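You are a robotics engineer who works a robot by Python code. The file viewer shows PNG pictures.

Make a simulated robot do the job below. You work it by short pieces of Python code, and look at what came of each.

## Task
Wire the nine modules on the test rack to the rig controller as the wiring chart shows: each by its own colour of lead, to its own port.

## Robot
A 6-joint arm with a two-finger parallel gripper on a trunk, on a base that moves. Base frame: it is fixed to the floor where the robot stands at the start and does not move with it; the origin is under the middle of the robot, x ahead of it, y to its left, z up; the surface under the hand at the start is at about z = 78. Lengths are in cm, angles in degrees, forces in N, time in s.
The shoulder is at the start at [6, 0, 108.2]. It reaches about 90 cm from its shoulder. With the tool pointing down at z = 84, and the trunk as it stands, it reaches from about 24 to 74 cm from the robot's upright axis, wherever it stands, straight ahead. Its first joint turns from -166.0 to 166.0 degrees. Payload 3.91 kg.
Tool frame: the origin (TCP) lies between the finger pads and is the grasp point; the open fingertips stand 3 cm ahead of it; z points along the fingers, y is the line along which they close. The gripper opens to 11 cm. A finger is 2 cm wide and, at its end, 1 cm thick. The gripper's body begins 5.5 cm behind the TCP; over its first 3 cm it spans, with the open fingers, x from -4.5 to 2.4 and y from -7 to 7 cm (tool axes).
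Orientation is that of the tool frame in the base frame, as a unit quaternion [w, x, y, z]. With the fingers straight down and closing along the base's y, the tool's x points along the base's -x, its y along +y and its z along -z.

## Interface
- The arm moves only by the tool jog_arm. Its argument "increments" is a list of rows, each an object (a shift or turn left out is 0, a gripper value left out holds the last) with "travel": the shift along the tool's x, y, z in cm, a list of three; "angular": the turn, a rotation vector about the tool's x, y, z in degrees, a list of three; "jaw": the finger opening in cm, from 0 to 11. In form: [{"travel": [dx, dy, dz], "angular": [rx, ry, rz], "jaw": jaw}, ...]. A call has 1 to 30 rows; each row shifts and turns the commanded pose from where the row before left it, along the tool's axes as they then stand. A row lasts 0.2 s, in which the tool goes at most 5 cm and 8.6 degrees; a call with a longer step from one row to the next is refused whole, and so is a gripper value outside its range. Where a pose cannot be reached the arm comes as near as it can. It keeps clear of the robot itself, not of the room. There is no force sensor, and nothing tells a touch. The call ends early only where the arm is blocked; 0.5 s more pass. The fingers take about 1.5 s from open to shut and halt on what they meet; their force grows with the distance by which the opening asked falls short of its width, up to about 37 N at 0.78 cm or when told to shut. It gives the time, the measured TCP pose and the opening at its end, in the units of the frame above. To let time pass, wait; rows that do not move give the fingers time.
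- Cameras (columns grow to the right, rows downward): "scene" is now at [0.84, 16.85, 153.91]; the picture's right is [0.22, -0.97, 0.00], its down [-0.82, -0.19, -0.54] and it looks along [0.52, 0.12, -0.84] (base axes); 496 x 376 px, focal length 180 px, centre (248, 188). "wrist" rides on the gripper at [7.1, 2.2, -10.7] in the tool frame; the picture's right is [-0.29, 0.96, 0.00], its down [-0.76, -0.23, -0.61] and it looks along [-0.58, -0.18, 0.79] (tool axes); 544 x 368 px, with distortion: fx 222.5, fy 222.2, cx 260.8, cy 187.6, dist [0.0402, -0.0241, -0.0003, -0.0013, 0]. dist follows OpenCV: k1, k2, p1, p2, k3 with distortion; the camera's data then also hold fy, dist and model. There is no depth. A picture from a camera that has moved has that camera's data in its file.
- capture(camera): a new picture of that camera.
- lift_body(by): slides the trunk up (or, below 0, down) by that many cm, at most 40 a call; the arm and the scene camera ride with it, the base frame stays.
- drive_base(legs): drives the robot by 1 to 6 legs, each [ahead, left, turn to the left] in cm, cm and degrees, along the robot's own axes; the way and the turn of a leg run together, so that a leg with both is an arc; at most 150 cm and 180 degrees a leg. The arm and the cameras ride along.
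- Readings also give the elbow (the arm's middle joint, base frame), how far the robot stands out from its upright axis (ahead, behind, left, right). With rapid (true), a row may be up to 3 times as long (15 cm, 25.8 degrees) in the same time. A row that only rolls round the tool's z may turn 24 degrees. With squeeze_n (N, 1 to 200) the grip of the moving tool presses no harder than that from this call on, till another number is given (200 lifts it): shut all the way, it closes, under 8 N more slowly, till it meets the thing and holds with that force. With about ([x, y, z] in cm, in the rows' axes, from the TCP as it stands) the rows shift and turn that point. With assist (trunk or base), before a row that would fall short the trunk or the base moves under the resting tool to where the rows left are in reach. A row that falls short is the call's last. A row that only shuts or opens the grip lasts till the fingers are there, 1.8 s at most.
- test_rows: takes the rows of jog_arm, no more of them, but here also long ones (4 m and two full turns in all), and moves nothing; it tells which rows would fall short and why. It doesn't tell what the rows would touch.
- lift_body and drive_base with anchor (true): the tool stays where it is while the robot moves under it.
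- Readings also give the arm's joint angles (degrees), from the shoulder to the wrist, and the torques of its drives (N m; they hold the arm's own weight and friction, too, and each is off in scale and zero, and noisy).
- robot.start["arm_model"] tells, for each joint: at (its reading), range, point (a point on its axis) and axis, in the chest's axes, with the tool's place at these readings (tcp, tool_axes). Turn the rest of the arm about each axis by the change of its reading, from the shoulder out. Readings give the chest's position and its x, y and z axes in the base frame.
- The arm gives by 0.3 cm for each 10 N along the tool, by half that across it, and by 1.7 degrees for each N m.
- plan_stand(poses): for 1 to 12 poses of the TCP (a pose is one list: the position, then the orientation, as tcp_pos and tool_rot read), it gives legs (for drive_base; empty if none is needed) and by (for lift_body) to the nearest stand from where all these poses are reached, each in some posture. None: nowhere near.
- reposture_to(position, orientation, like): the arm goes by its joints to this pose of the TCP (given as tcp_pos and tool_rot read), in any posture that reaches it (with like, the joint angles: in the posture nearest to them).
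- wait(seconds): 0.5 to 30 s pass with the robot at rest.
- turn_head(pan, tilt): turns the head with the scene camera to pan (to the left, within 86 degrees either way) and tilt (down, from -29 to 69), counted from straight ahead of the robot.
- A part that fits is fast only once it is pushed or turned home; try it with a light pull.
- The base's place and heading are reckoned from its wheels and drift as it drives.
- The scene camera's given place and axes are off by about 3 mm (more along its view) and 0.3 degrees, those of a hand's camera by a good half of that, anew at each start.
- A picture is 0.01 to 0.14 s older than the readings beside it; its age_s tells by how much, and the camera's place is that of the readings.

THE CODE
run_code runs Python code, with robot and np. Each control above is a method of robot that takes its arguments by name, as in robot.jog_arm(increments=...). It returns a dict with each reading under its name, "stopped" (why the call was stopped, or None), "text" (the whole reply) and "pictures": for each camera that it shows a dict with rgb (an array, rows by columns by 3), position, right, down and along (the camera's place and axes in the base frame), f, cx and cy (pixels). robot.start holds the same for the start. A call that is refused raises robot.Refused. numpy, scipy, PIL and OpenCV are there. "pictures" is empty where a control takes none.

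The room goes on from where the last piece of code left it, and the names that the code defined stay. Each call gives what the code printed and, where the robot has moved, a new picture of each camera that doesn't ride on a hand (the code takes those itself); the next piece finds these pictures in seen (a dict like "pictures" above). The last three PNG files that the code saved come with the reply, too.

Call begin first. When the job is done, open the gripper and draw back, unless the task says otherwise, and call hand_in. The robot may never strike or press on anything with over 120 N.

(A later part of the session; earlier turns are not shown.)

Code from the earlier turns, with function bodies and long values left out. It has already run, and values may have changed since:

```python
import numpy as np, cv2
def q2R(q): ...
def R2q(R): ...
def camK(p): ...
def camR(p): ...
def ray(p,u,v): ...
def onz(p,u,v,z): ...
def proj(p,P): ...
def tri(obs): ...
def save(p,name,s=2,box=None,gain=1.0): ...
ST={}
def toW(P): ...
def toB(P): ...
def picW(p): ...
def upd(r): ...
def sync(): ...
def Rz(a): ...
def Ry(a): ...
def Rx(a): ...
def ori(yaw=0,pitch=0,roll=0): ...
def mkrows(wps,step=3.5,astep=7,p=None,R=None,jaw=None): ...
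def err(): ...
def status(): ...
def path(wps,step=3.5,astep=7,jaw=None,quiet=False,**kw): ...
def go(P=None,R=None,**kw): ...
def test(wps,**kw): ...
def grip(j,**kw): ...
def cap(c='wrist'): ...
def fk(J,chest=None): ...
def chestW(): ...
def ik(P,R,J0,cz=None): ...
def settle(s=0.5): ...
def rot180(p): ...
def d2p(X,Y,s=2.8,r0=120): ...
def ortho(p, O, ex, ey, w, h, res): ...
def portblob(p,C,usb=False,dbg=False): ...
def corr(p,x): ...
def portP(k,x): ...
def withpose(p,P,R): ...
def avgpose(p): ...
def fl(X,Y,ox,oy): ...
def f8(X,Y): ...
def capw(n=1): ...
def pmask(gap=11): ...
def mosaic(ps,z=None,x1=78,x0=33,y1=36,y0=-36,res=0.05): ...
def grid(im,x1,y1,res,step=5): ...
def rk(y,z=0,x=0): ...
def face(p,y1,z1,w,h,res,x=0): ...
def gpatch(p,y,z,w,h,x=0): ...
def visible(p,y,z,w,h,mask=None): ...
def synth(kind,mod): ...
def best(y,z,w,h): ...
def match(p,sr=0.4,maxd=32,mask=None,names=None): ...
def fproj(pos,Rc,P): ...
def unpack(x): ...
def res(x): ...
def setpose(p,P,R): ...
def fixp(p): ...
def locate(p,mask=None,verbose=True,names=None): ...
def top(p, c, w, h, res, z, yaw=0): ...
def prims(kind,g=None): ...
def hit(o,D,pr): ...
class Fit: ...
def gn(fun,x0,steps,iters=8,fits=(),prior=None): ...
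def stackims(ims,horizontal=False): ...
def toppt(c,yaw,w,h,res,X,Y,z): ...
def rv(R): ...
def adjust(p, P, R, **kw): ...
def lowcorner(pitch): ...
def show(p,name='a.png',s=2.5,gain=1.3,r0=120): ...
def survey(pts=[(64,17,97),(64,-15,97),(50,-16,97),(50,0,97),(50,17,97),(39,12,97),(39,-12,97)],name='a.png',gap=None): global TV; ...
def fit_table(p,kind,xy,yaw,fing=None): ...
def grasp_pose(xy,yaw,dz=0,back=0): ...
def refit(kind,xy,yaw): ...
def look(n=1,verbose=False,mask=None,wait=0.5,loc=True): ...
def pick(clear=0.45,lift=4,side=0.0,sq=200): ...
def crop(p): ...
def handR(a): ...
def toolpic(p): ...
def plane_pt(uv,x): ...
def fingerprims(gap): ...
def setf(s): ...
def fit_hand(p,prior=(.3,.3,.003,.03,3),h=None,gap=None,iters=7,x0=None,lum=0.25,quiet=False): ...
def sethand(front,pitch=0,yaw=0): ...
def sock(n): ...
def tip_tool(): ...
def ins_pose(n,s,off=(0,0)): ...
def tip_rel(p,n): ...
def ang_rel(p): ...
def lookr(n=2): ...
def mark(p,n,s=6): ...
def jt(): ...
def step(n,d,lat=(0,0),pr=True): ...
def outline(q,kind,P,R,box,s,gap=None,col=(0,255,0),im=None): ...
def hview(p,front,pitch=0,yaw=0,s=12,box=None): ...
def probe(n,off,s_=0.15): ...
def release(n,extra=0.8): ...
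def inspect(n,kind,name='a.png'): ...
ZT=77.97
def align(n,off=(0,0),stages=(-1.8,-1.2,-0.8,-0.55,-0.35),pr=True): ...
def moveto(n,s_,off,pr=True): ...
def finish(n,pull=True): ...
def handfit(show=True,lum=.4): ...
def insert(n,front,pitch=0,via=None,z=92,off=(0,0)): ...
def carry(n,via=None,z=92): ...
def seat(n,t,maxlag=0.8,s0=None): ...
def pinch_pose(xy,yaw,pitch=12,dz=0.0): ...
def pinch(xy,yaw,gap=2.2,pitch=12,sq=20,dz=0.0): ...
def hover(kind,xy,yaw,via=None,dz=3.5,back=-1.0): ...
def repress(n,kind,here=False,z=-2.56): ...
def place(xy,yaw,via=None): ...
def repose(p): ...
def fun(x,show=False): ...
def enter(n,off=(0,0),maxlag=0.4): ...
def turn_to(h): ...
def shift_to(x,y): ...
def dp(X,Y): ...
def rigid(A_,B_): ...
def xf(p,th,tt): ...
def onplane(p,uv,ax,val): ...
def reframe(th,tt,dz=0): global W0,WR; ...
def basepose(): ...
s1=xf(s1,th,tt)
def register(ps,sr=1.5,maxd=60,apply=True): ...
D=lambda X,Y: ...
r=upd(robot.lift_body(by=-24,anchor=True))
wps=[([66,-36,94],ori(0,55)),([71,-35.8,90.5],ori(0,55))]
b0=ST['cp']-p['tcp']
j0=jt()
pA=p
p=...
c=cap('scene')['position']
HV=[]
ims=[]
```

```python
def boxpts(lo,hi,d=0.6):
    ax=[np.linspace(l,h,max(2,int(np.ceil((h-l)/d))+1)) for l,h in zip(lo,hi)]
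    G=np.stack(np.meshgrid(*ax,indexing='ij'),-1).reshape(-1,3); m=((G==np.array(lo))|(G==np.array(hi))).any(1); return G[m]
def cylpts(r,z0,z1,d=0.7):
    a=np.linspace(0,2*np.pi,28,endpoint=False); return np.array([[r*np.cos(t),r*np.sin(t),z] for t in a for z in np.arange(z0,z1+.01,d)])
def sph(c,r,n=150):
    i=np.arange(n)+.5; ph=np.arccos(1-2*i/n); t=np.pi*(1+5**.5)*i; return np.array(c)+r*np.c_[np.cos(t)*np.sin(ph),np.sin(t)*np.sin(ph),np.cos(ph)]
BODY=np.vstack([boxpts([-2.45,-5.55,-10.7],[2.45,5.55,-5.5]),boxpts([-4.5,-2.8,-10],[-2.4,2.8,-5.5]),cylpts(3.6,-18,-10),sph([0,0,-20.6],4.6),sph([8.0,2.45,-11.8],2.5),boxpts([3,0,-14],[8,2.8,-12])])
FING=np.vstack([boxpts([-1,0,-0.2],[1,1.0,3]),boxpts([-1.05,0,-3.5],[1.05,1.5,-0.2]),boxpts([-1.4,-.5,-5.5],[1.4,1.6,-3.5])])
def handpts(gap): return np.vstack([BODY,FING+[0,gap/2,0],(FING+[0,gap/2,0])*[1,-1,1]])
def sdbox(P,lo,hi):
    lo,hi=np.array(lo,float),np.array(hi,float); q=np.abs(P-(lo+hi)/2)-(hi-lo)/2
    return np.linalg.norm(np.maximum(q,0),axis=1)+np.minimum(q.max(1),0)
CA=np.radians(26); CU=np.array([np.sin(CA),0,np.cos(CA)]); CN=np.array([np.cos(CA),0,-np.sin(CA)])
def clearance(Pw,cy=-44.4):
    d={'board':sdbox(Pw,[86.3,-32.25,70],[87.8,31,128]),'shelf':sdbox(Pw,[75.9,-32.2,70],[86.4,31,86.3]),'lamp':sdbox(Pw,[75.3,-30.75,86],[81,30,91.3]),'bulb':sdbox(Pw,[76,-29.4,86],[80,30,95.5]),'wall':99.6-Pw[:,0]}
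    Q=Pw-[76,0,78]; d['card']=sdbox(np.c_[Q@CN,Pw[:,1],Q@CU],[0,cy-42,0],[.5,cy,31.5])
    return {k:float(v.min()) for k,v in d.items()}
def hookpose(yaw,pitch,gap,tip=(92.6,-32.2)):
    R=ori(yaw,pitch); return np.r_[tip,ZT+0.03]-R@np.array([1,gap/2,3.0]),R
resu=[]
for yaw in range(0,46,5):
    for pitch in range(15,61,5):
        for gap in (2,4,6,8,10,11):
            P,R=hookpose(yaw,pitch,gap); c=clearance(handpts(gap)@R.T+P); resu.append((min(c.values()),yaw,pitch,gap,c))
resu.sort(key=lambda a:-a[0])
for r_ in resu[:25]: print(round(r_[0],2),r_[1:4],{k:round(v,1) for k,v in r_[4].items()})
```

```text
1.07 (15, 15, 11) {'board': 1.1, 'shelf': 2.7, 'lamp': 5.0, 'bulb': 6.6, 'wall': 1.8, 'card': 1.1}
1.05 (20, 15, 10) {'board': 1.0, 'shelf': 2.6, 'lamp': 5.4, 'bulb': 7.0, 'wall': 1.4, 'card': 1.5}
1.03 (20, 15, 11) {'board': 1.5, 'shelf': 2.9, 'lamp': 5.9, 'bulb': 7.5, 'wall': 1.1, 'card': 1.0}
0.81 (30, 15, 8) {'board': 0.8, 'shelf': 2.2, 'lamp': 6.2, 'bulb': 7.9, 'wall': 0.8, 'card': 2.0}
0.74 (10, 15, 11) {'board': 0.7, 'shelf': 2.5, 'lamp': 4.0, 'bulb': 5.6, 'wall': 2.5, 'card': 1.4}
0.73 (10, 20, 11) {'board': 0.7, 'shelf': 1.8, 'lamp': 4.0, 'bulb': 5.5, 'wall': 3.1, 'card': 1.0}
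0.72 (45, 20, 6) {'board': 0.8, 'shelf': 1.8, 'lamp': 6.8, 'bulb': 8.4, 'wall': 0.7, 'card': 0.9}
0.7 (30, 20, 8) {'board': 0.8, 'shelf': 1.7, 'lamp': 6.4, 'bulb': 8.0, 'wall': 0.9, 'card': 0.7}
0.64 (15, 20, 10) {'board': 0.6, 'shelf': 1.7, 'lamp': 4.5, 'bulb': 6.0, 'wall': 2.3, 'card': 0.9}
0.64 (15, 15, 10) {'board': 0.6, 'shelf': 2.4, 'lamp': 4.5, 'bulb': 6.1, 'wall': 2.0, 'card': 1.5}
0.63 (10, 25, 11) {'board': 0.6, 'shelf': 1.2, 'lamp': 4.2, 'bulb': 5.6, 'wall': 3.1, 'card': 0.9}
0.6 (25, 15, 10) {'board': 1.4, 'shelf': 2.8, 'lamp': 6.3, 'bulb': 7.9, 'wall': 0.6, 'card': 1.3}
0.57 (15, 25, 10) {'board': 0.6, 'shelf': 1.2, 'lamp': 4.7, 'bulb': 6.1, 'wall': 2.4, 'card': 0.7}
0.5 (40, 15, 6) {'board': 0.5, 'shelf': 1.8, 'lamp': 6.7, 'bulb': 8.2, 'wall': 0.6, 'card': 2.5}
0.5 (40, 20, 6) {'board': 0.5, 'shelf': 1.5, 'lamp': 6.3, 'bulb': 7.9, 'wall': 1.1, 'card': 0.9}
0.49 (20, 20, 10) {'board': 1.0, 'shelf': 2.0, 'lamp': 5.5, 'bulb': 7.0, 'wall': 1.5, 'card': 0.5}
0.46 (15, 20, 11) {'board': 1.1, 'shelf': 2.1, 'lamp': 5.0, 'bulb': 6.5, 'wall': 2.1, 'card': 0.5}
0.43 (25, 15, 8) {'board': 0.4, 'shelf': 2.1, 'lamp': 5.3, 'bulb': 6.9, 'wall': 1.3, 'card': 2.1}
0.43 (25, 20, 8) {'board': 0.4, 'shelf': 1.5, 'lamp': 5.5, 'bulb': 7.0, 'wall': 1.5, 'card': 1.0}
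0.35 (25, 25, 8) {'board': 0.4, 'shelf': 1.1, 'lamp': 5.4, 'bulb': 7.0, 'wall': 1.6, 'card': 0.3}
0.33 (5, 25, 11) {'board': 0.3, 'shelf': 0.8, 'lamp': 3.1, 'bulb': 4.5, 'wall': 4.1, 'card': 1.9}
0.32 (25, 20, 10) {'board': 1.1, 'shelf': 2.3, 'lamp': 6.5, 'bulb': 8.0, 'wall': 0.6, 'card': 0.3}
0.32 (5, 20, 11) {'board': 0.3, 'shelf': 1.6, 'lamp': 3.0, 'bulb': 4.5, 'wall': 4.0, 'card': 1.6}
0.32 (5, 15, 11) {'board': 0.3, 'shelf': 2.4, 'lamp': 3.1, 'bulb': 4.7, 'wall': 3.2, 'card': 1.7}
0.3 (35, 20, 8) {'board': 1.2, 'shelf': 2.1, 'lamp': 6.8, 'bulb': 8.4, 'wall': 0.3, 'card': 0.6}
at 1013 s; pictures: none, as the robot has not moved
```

```python
path([([42,-35,96],ori(-45,5)),([45,-42,98],ori(0,5))],quiet=True)
r=upd(robot.lift_body(by=38,anchor=True)); sync(); print(toW(r['chest position']),r['trunk travel left (down, up)'],basepose())
CH=[]
path([([42,-50,96],ori(80,15)),([38,-62,92],ori(135,35))],jaw=11); CH.append(look(2,loc=False))
go([36,-62,97],ori(135,35)); CH.append(look(2,loc=False))
go([42,-48,92],ori(160,35)); CH.append(look(2,loc=False))
for q,n in zip(CH,'abc'): show(q,n+'.png',s=2.2,r0=130,gain=1.6)
```

```text
[ -0.70428891 -42.48678173 111.94897862] [-56.2, 2.8] (-0.7, -42.8, -0.9)
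t 1027.3 p [ 37.68 -62.1   92.24] err [-0.32 -0.1   0.24] [-0.2 -0.   0. ] gap 10.99 J [33.2, 55.0, 0.0, 80.9, 6.1, 78.7, -172.3] stop None
t 1028.8 p [ 35.86 -62.07  97.27] err [-0.14 -0.07  0.27] [-0.3  0.4 -0.3] gap 10.99 J [34.5, 47.2, 0.0, 84.8, 5.3, 82.7, -172.4] stop None
t 1030.8 p [ 42.13 -47.75  92.3 ] err [0.13 0.25 0.3 ] [-1.2  0.1 -0.4] gap 10.99 J [9.6, 54.4, 0.0, 82.3, 4.6, 78.0, -172.3] stop None
at 1031 s; pictures: scene, a.png, b.png, c.png
```

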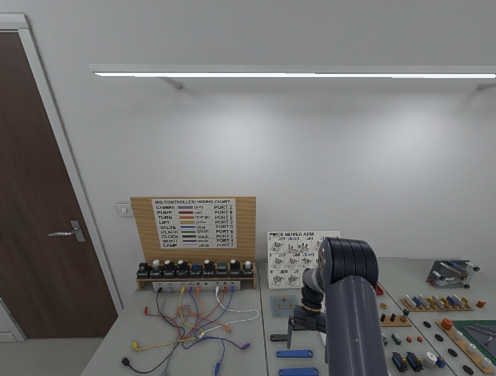

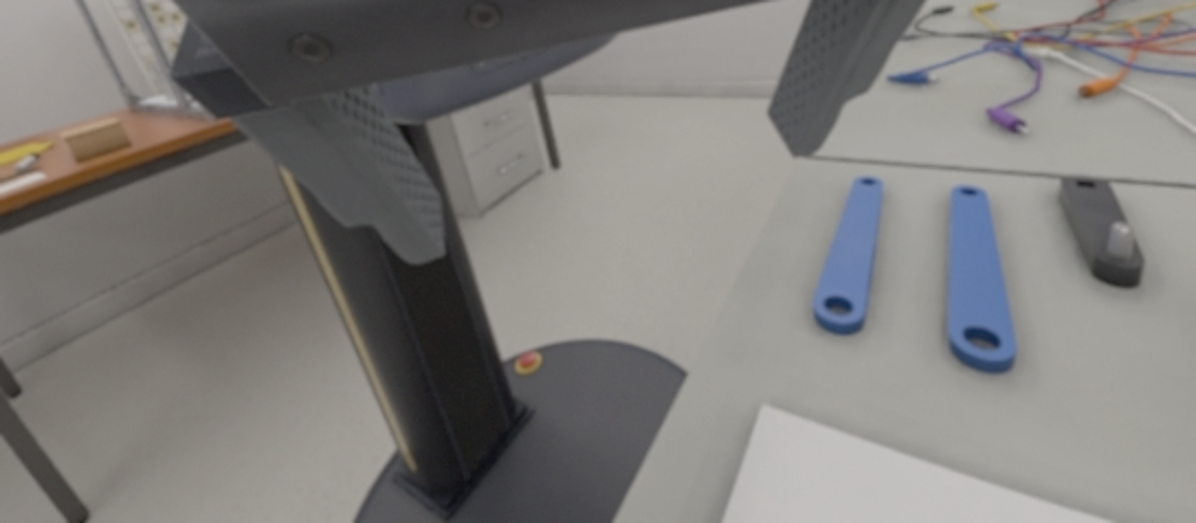

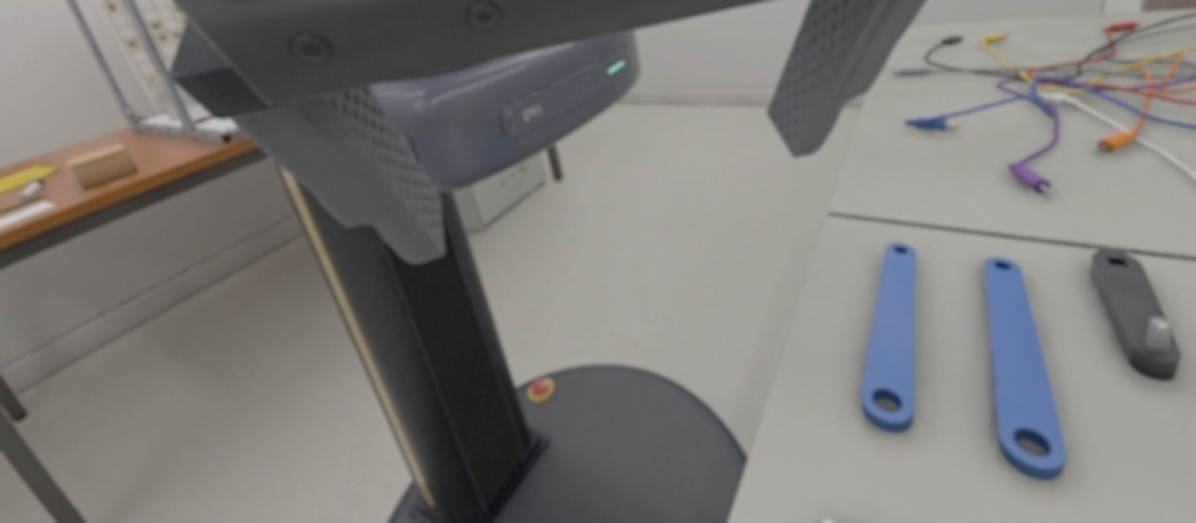

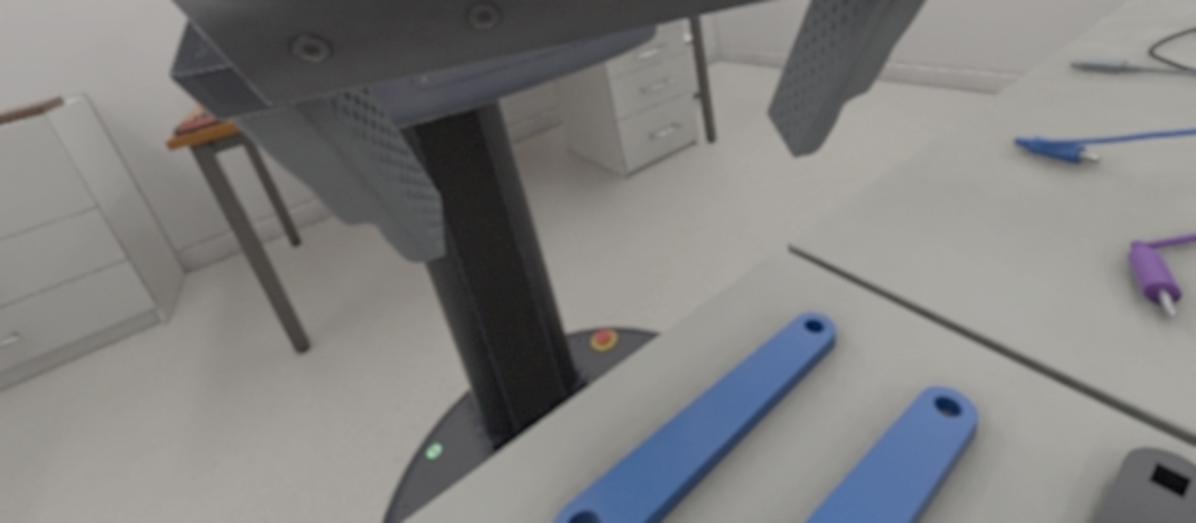

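```python
D2=lambda X,Y:d2p(X,Y,2.2,130)
print(tri([(CH[0],*D2(405,122)),(CH[1],*D2(452,190))]))
print(tri([(CH[0],*D2(485,62)),(CH[1],*D2(532,115))]))
for q,uv in ((CH[1],(452,190)),(CH[1],(530,160)),(CH[1],(600,115)),(CH[2],(405,127)),(CH[2],(560,72))):
    print([onplane(q,D2(*uv),0,x).round(1).tolist() for x in (16,20)])
for uv in ((845,876),(818,876),(1072,869),(1102,869),(586,878)): print('leg',onz(s1,uv[0]/3,uv[1]/3,0).round(1))
path([([42,-48,98],ori(80,15)),([45,-45,102],ori(0,20))]); robot.turn_head(pan=-20,tilt=62); q=cap('scene'); save(q,'a.png',2.6,gain=1.5)
```

```text
(array([ 15.74416742, -54.44792865,  88.25561633]), [array([-2.2,  1.4]), array([ 2.1, -1.5])])
(array([ 17.34969596, -47.61825088,  90.67287946]), [array([-3.4,  3.2]), array([ 3.3, -3.2])])
[[16.0, -54.2, 88.4], [20.0, -56.9, 90.4]]
[[16.0, -46.8, 87.0], [20.0, -50.6, 89.2]]
[[16.0, -36.5, 86.8], [20.0, -41.8, 89.0]]
[[16.0, -50.1, 87.3], [20.0, -50.5, 88.3]]
[[16.0, -37.4, 87.5], [20.0, -39.2, 88.5]]
leg [ 39.3 -39.    0. ]
leg [ 39.4 -31.9   0. ]
leg [ 40.7 -99.4   0. ]
leg [  40.6 -107.4    0. ]
leg [39.3 29.1  0. ]
t 1036.9 p [ 44.83 -44.92 102.25] err [-0.17  0.08  0.25] [-0.3  0.1 -0. ] gap 10.99 J [3.0, 21.4, 0.0, 112.4, 2.5, 26.2, -6.1] stop None
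at 1038 s; pictures: scene, a.png
```

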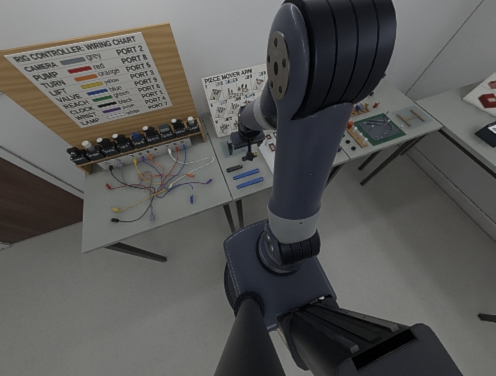

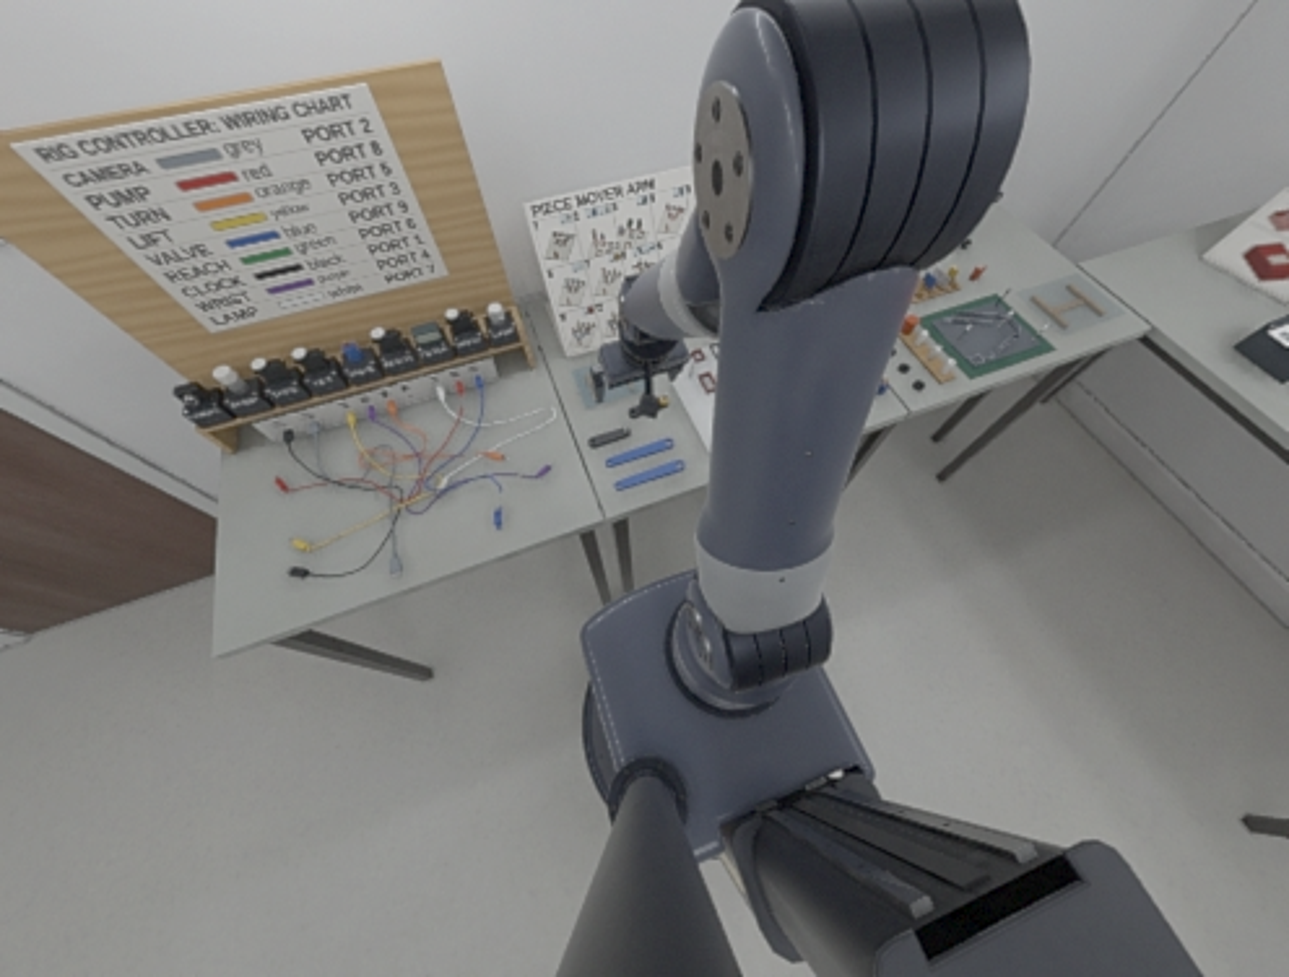

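```python
for cy in (-46.5,-48.5):
    resu=[]
    for yaw in range(10,41,5):
        for pitch in range(25,56,5):
            for gap in (6,8,9,10,11):
                P,R=hookpose(yaw,pitch,gap); c=clearance(handpts(gap)@R.T+P,cy); resu.append((min(c.values()),yaw,pitch,gap,c,(P-20.6*R[:,2]).round(1)))
    resu.sort(key=lambda a:-a[0]); print(cy)
    for r_ in resu[:10]: print(round(r_[0],2),r_[1:4],{k:round(v,1) for k,v in r_[4].items()},r_[5])
```

```text
-46.5
0.79 (30, 25, 8) {'board': 0.8, 'shelf': 1.6, 'lamp': 5.9, 'bulb': 7.6, 'wall': 0.9, 'card': 1.7} [ 86.7 -40.2  99.8]
0.76 (30, 30, 8) {'board': 0.8, 'shelf': 1.6, 'lamp': 5.6, 'bulb': 7.3, 'wall': 1.0, 'card': 1.0} [ 85.1 -41.1  98.9]
0.63 (10, 25, 11) {'board': 0.6, 'shelf': 1.2, 'lamp': 4.2, 'bulb': 5.6, 'wall': 3.1, 'card': 2.9} [ 84.6 -39.2  99.8]
0.57 (25, 25, 9) {'board': 0.6, 'shelf': 1.6, 'lamp': 5.9, 'bulb': 7.5, 'wall': 1.1, 'card': 1.8} [ 86.3 -40.1  99.8]
0.57 (25, 25, 10) {'board': 0.6, 'shelf': 2.0, 'lamp': 6.3, 'bulb': 8.0, 'wall': 0.7, 'card': 1.4} [ 86.5 -40.6  99.8]
0.57 (15, 25, 10) {'board': 0.6, 'shelf': 1.2, 'lamp': 4.7, 'bulb': 6.1, 'wall': 2.4, 'card': 2.7} [ 85.1 -39.4  99.8]
0.57 (15, 25, 11) {'board': 0.6, 'shelf': 1.6, 'lamp': 5.2, 'bulb': 6.6, 'wall': 2.1, 'card': 2.2} [ 85.3 -39.9  99.8]
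0.54 (20, 25, 9) {'board': 0.5, 'shelf': 1.1, 'lamp': 5.2, 'bulb': 6.7, 'wall': 1.9, 'card': 2.4} [ 85.6 -39.5  99.8]
0.54 (20, 25, 10) {'board': 0.5, 'shelf': 1.6, 'lamp': 5.7, 'bulb': 7.2, 'wall': 1.5, 'card': 2.0} [ 85.8 -40.   99.8]
0.54 (20, 25, 11) {'board': 0.5, 'shelf': 1.9, 'lamp': 6.2, 'bulb': 7.7, 'wall': 1.2, 'card': 1.5} [ 86.  -40.5  99.8]
-48.5
0.79 (30, 25, 8) {'board': 0.8, 'shelf': 1.6, 'lamp': 5.9, 'bulb': 7.6, 'wall': 0.9, 'card': 3.7} [ 86.7 -40.2  99.8]
0.76 (30, 45, 8) {'board': 0.8, 'shelf': 1.5, 'lamp': 5.5, 'bulb': 7.2, 'wall': 1.3, 'card': 1.4} [ 80.8 -43.7  95.4]
0.76 (30, 45, 9) {'board': 0.8, 'shelf': 1.5, 'lamp': 6.0, 'bulb': 7.7, 'wall': 0.8, 'card': 0.9} [ 81.  -44.1  95.4]
0.76 (30, 55, 8) {'board': 0.8, 'shelf': 1.5, 'lamp': 5.5, 'bulb': 7.2, 'wall': 1.5, 'card': 0.8} [ 78.4 -45.   92.4]
0.76 (30, 30, 8) {'board': 0.8, 'shelf': 1.6, 'lamp': 5.6, 'bulb': 7.3, 'wall': 1.0, 'card': 2.8} [ 85.1 -41.1  98.9]
0.76 (30, 40, 8) {'board': 0.8, 'shelf': 1.5, 'lamp': 5.5, 'bulb': 7.2, 'wall': 1.2, 'card': 1.7} [ 82.1 -42.9  96.7]
0.76 (30, 35, 8) {'board': 0.8, 'shelf': 1.5, 'lamp': 5.5, 'bulb': 7.2, 'wall': 1.1, 'card': 2.2} [ 83.6 -42.   97.9]
0.76 (30, 50, 8) {'board': 0.8, 'shelf': 1.5, 'lamp': 5.5, 'bulb': 7.2, 'wall': 1.4, 'card': 1.2} [ 79.5 -44.4  93.9]
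0.74 (30, 50, 9) {'board': 0.8, 'shelf': 1.5, 'lamp': 6.0, 'bulb': 7.7, 'wall': 0.9, 'card': 0.7} [ 79.8 -44.8  93.9]
0.67 (30, 40, 9) {'board': 0.8, 'shelf': 1.5, 'lamp': 6.0, 'bulb': 7.7, 'wall': 0.7, 'card': 1.2} [ 82.4 -43.3  96.7]
at 1038 s; pictures: none, as the robot has not moved
```

```python
shift_to(2,-65); print(basepose()); shift_to(14.5,-65); print(basepose())
r=upd(robot.lift_body(by=-12,anchor=True)); sync(); print(toW(r['chest position']))
GV=[]
for P,o in (([62,-30,100],(20,35)),([64,-22,96],(20,38)),([66,-31,94],(15,40))):
    go(P,ori(*o),quiet=True); GV.append(look(2,loc=False))
GV=register(GV); GV=register(GV,sr=0.5); print(basepose())
NV=[]
for P,o in (([66,-42,104],(0,15)),([66,-86,104],(-10,15))):
    go(P,ori(*o),quiet=True); NV.append(look(2,loc=False))
M=mosaic(NV,z=ZT+.3,x1=100,x0=62,y1=-28,y0=-110,res=0.06); save(grid(M,100,-28,0.06),'a.png',1); show(NV[1],'b.png',s=2.4,r0=110)
robot.turn_head(pan=0,tilt=45)
```

```text
(2.1, -63.8, -1.0)
(14.5, -65.1, -1.0)
[ 14.05809457 -65.29679124  99.90897862]
register [-0.102 -0.466  0.015  0.362] n [23, 28, 21] px 0.24
register [ 0.     0.011  0.    -0.009] n [23, 28, 21] px 0.24
(14.8, -65.5, -0.6)
at 1058 s; pictures: scene, a.png, b.png
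```

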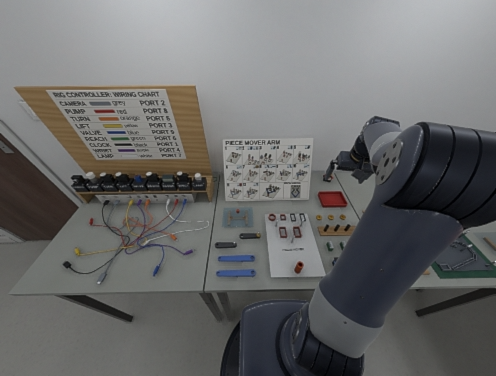

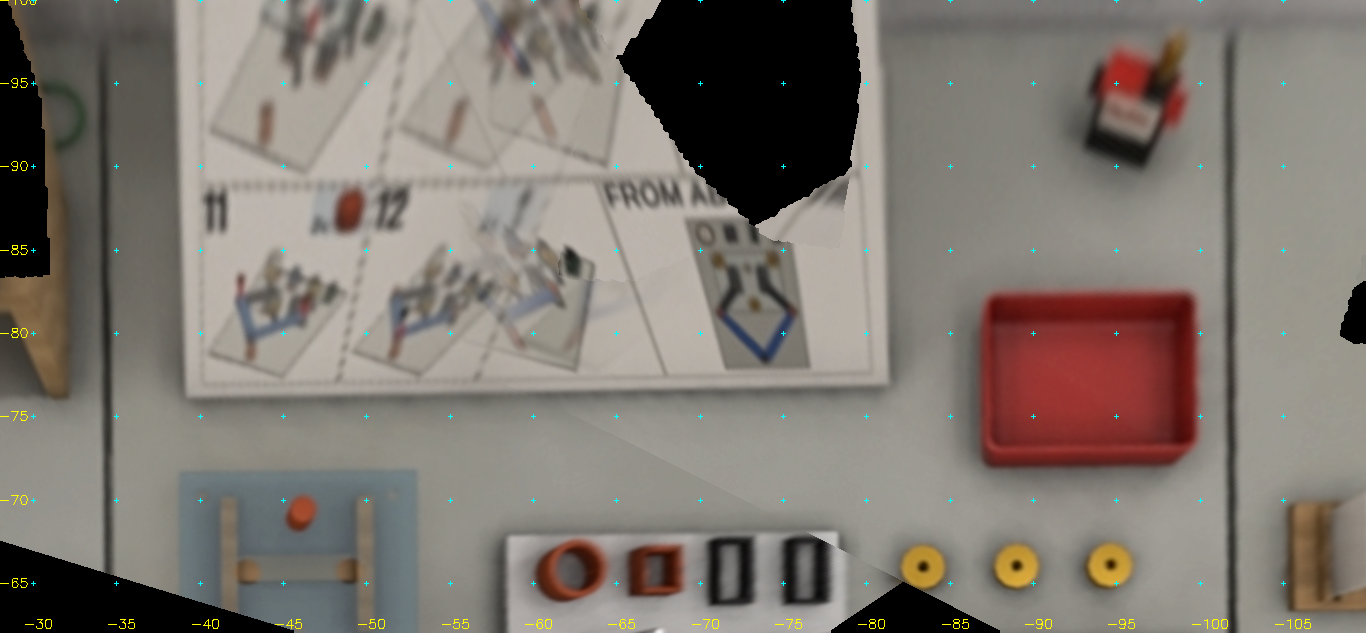

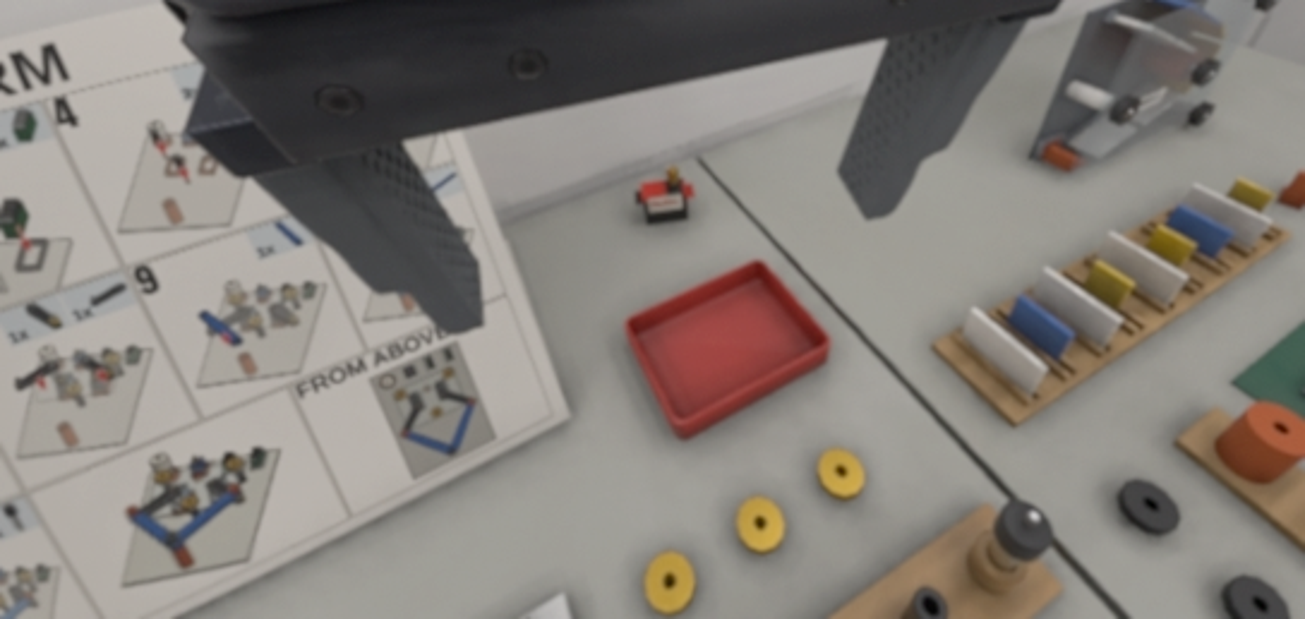

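```python
def tipose(tip,yaw,pitch): R=ori(yaw,pitch); return np.array(tip,float)-3*R[:,2],R
def push(d,n,lim=0.3,pr=True):
    p=look(loc=False); b0=ST['cp']-p['tcp']; j0=jt(); d=np.array(d,float)
    for i in range(n):
        go(ST['cp']+d/n,quiet=True,step=0.25); p=look(loc=False); lag=ST['cp']-p['tcp']-b0; j=jt()-j0
        if pr: print(p['tcp'].round(2),'lag',lag.round(2),j[3:5].round(2))
        if lag@d/np.linalg.norm(d)>lim or np.abs(j[3:5]).max()>1.3: print('resistance'); break
    return p
P,R=tipose([76.5,-96.0,79.5],0,20)
path([([68,-92,98],R),(P+[0,0,6],R)],jaw=0); p=look(loc=False); adjust(p,P,R,step=1); p=look(loc=False); show(p,'a.png',s=2,r0=130)
p=push([0,-5.7,0],8); show(p,'b.png',s=2,r0=130)
go(ST['cp']+[0,1,0],quiet=True); go(ST['cp']+[0,0,8],quiet=True); go([66,-88,104],ori(-10,15),jaw=11,quiet=True); q=look(2,loc=False)
save(grid(ortho(q,[100,-72,ZT+.3],[0,-1,0],[-1,0,0],40,36,0.05),100,-72,.05),'c.png',1,gain=1.3)
```

```text
t 1060.1 p [ 75.44 -96.03  88.23] err [-0.04 -0.03 -0.08] [0.1 0.1 0.2] gap 0.03 J [31.6, 53.3, 0.0, 60.9, 14.0, 49.6, -39.9] stop None
[ 75.49 -96.62  82.4 ] lag [-0.09  0.03  0.05] [ 0.02 -0.02]
[ 75.44 -97.42  82.44] lag [-0.05  0.13  0.01] [ 0.05 -0.01]
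[ 75.39 -98.15  82.43] lag [0.01 0.14 0.02] [ 0.06 -0.02]
[ 75.27 -98.93  82.41] lag [0.12 0.2  0.03] [ 0.04 -0.01]
[ 75.25 -99.61  82.42] lag [0.15 0.18 0.02] [0.07 0.04]
[  75.38 -100.46   82.45] lag [ 0.02  0.31 -0.  ] [ 0.1  -0.06]
[  75.43 -101.06   82.43] lag [-0.04  0.2   0.02] [ 0.11 -0.02]
[  75.39 -101.75   82.33] lag [-0.    0.18  0.12] [ 0.06 -0.05]
at 1078 s; pictures: scene, a.png, b.png, c.png
```

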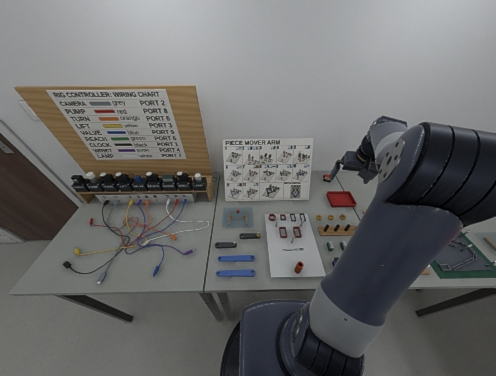

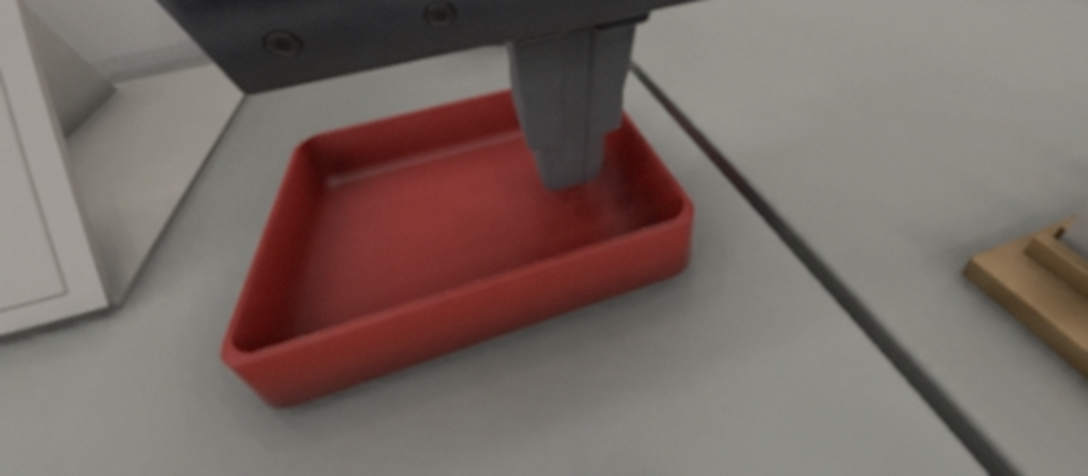

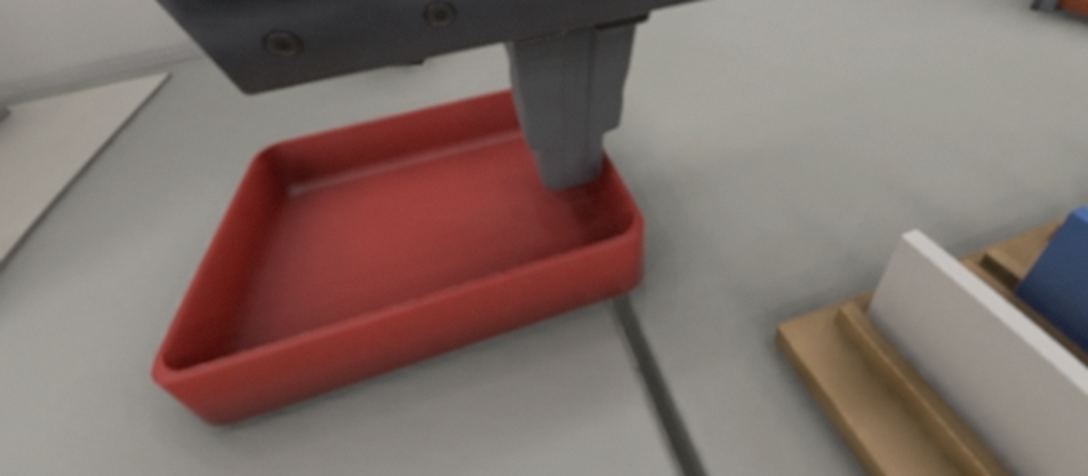

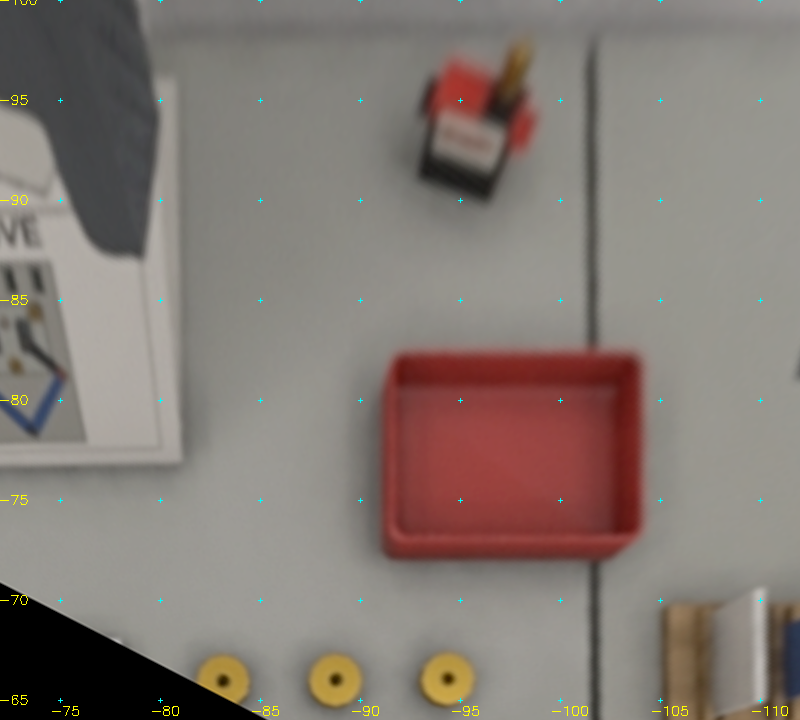

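```python
P,R=tipose([85.4,-36.6,94.6],0,50)
wps=[([64,-60,104],ori(0,30)),(P+[-9,0,5],R),(P,R)]
for w in wps: print(ik(np.array(w[0]),w[1],[-20,40,0,70,-40,40,40]))
print(clearance(handpts(0)@R.T+P,-39)); test(wps)
path(wps[:2],jaw=0); p=look(2,verbose=True,mask=pmask(0)); adjust(p,P,R,step=1); p=look(2,loc=False); show(p,'a.png',s=2,r0=130)
p=push([0,-6,0],6); show(p,'b.png',s=2,r0=130)
sc2=cap('scene'); save(sc2,'c.png',5,box=(170,110,390,260),gain=1.3)
```

```text
(array([-10.5,  10.1,   0. , 100.2,  -7.6,  40.3,  14.3]), 0.0)
(array([-38.2,  35.4,   0. ,  79.1, -54.4,  35. ,  75.1]), 0.0)
(array([-32.5,  49.5,   0. ,  63.9, -50.7,  31.5,  67.8]), 0.0)
{'board': 3.3598598503108374, 'shelf': 8.265620746989205, 'lamp': 6.424236709059767, 'bulb': 3.1530707706102024, 'wall': 13.557212390313438, 'card': 1.3999999999999986}
every row is in reach
t 1082.8 p [ 74.23 -36.64 101.82] err [ 0.13 -0.04  0.3 ] [-0.   0.2  0. ] gap 0.01 J [-37.9, 35.2, 0.0, 78.9, -53.6, 35.2, 74.2] stop None
few features 0
[ 82.78 -37.62  96.33] lag [ 0.13 -0.06  0.19] [0.   0.01]
[ 82.94 -38.59  96.45] lag [-0.03 -0.09  0.06] [-0.01  0.13]
[ 82.83 -39.49  96.43] lag [ 0.07 -0.18  0.08] [0.03 0.2 ]
[ 82.86 -40.59  96.48] lag [ 0.05 -0.08  0.04] [0.09 0.08]
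[ 82.88 -41.48  96.5 ] lag [ 0.03 -0.19  0.02] [0.04 0.27]
[ 82.97 -42.59  96.44] lag [-0.07 -0.09  0.07] [0.09 0.11]
at 1097 s; pictures: scene, a.png, b.png, c.png
```

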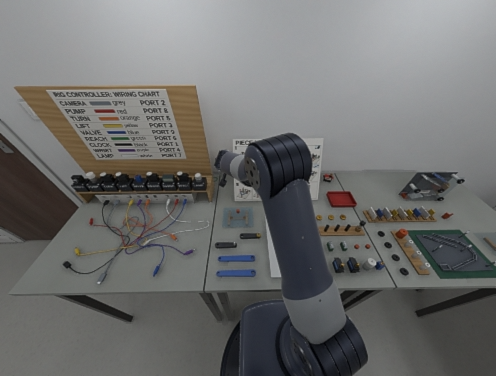

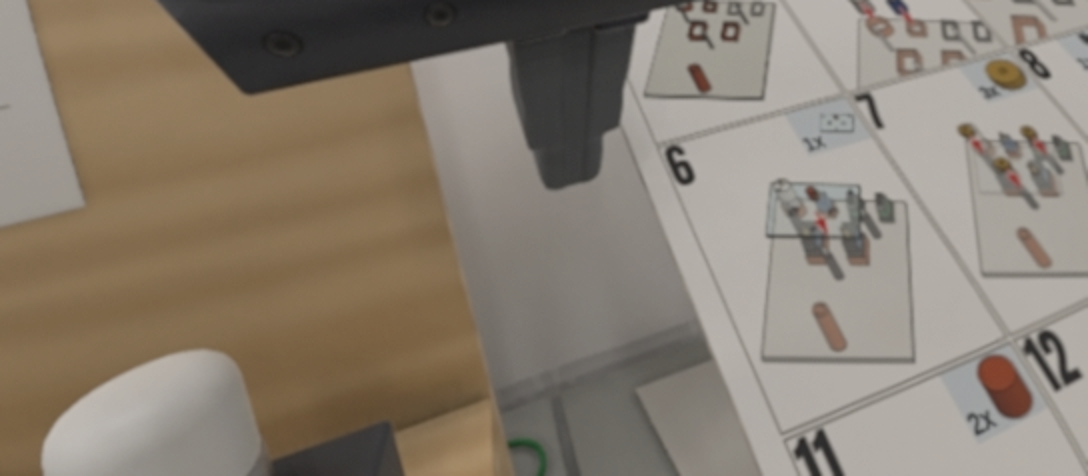

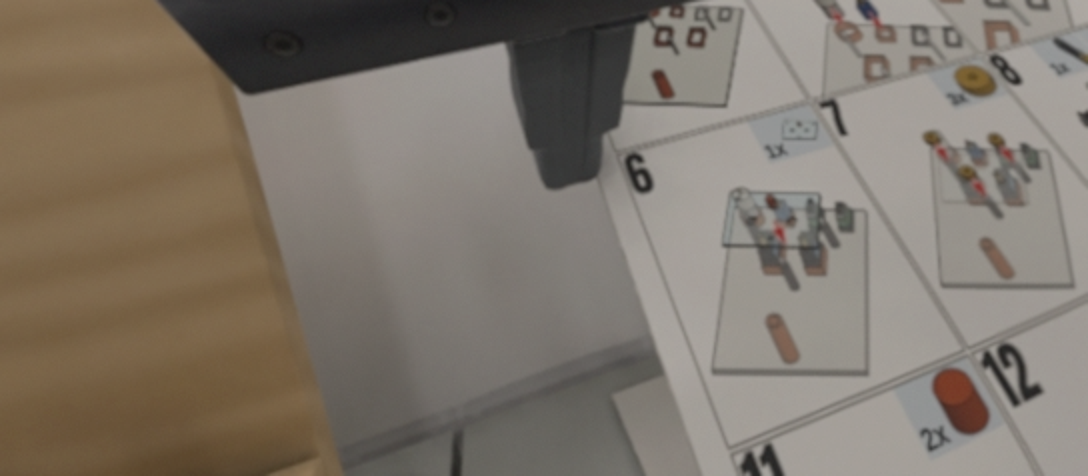

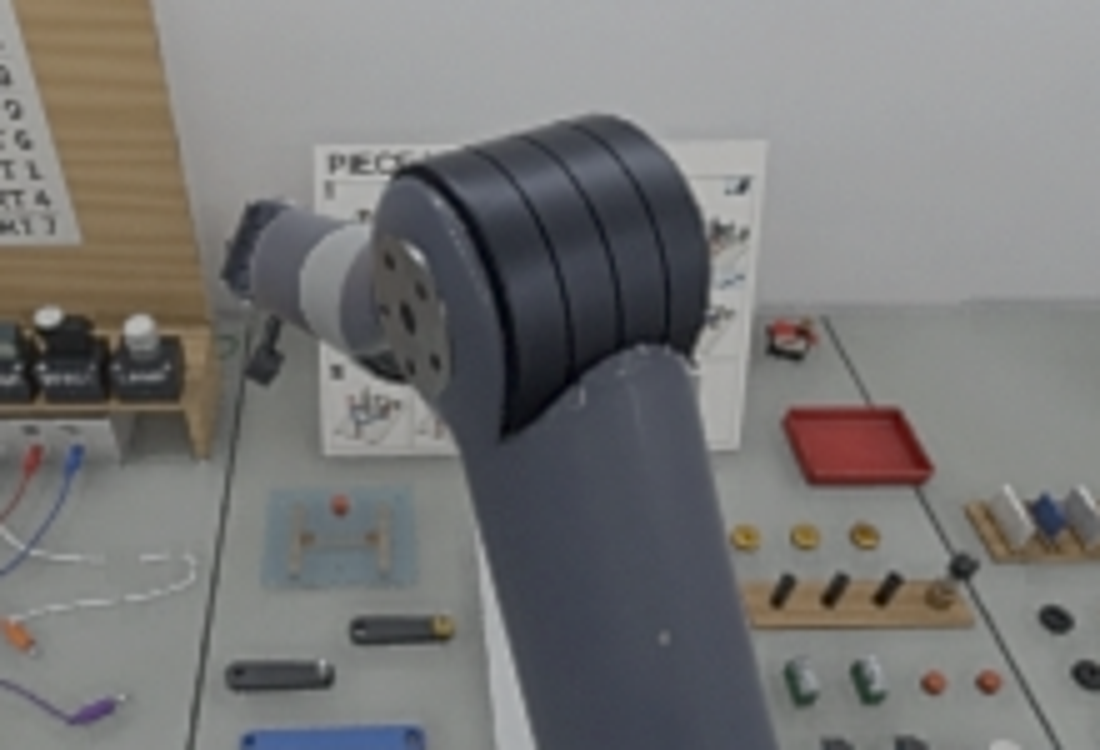

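```python
p=push([0,-4.7,0],5)
go(ST['cp']+[0,2,0],quiet=True); go(ST['cp']+[-10,0,4],quiet=True)
GV=[]
for P,o in (([70,-40,94],(10,40)),([76,-43,98],(20,30)),([72,-36,108],(0,25))):
    go(P,ori(*o),quiet=True,jaw=9); GV.append(look(4,verbose=True))
ims=[grid(ortho(g,[102,-27,ZT+.2],[0,-1,0],[-1,0,0],25,30,0.05),102,-27,.05,2) for g in GV]
save(stackims(ims,True),'a.png',1,gain=1.4); show(GV[1],'b.png',s=2.4,r0=110,gain=1.5)
sc2=cap('scene'); save(sc2,'c.png',5,box=(170,110,390,260),gain=1.3)
```

```text
[ 82.91 -43.52  96.38] lag [ 0.05 -0.02  0.05] [0.1  0.18]
[ 82.77 -44.55  96.37] lag [0.19 0.08 0.06] [0.2  0.13]
[ 82.78 -45.39  96.41] lag [ 0.19 -0.02  0.01] [0.06 0.14]
[ 82.93 -46.32  96.48] lag [ 0.03 -0.03 -0.06] [0.1  0.03]
[ 82.9  -47.13  96.52] lag [ 0.07 -0.16 -0.1 ] [ 0.06 -0.08]
loc n 8 d [ 0.001 -0.007  0.062] px 0.06 sig [0.02  0.012 0.012]
loc n 8 d [ 0.016 -0.041  0.011] px 0.11 sig [0.018 0.019 0.019]
loc n 4 d [-0.048 -0.021 -0.043] px 0.06 sig [0.027 0.016 0.042]
at 1114 s; pictures: scene, a.png, b.png, c.png
```

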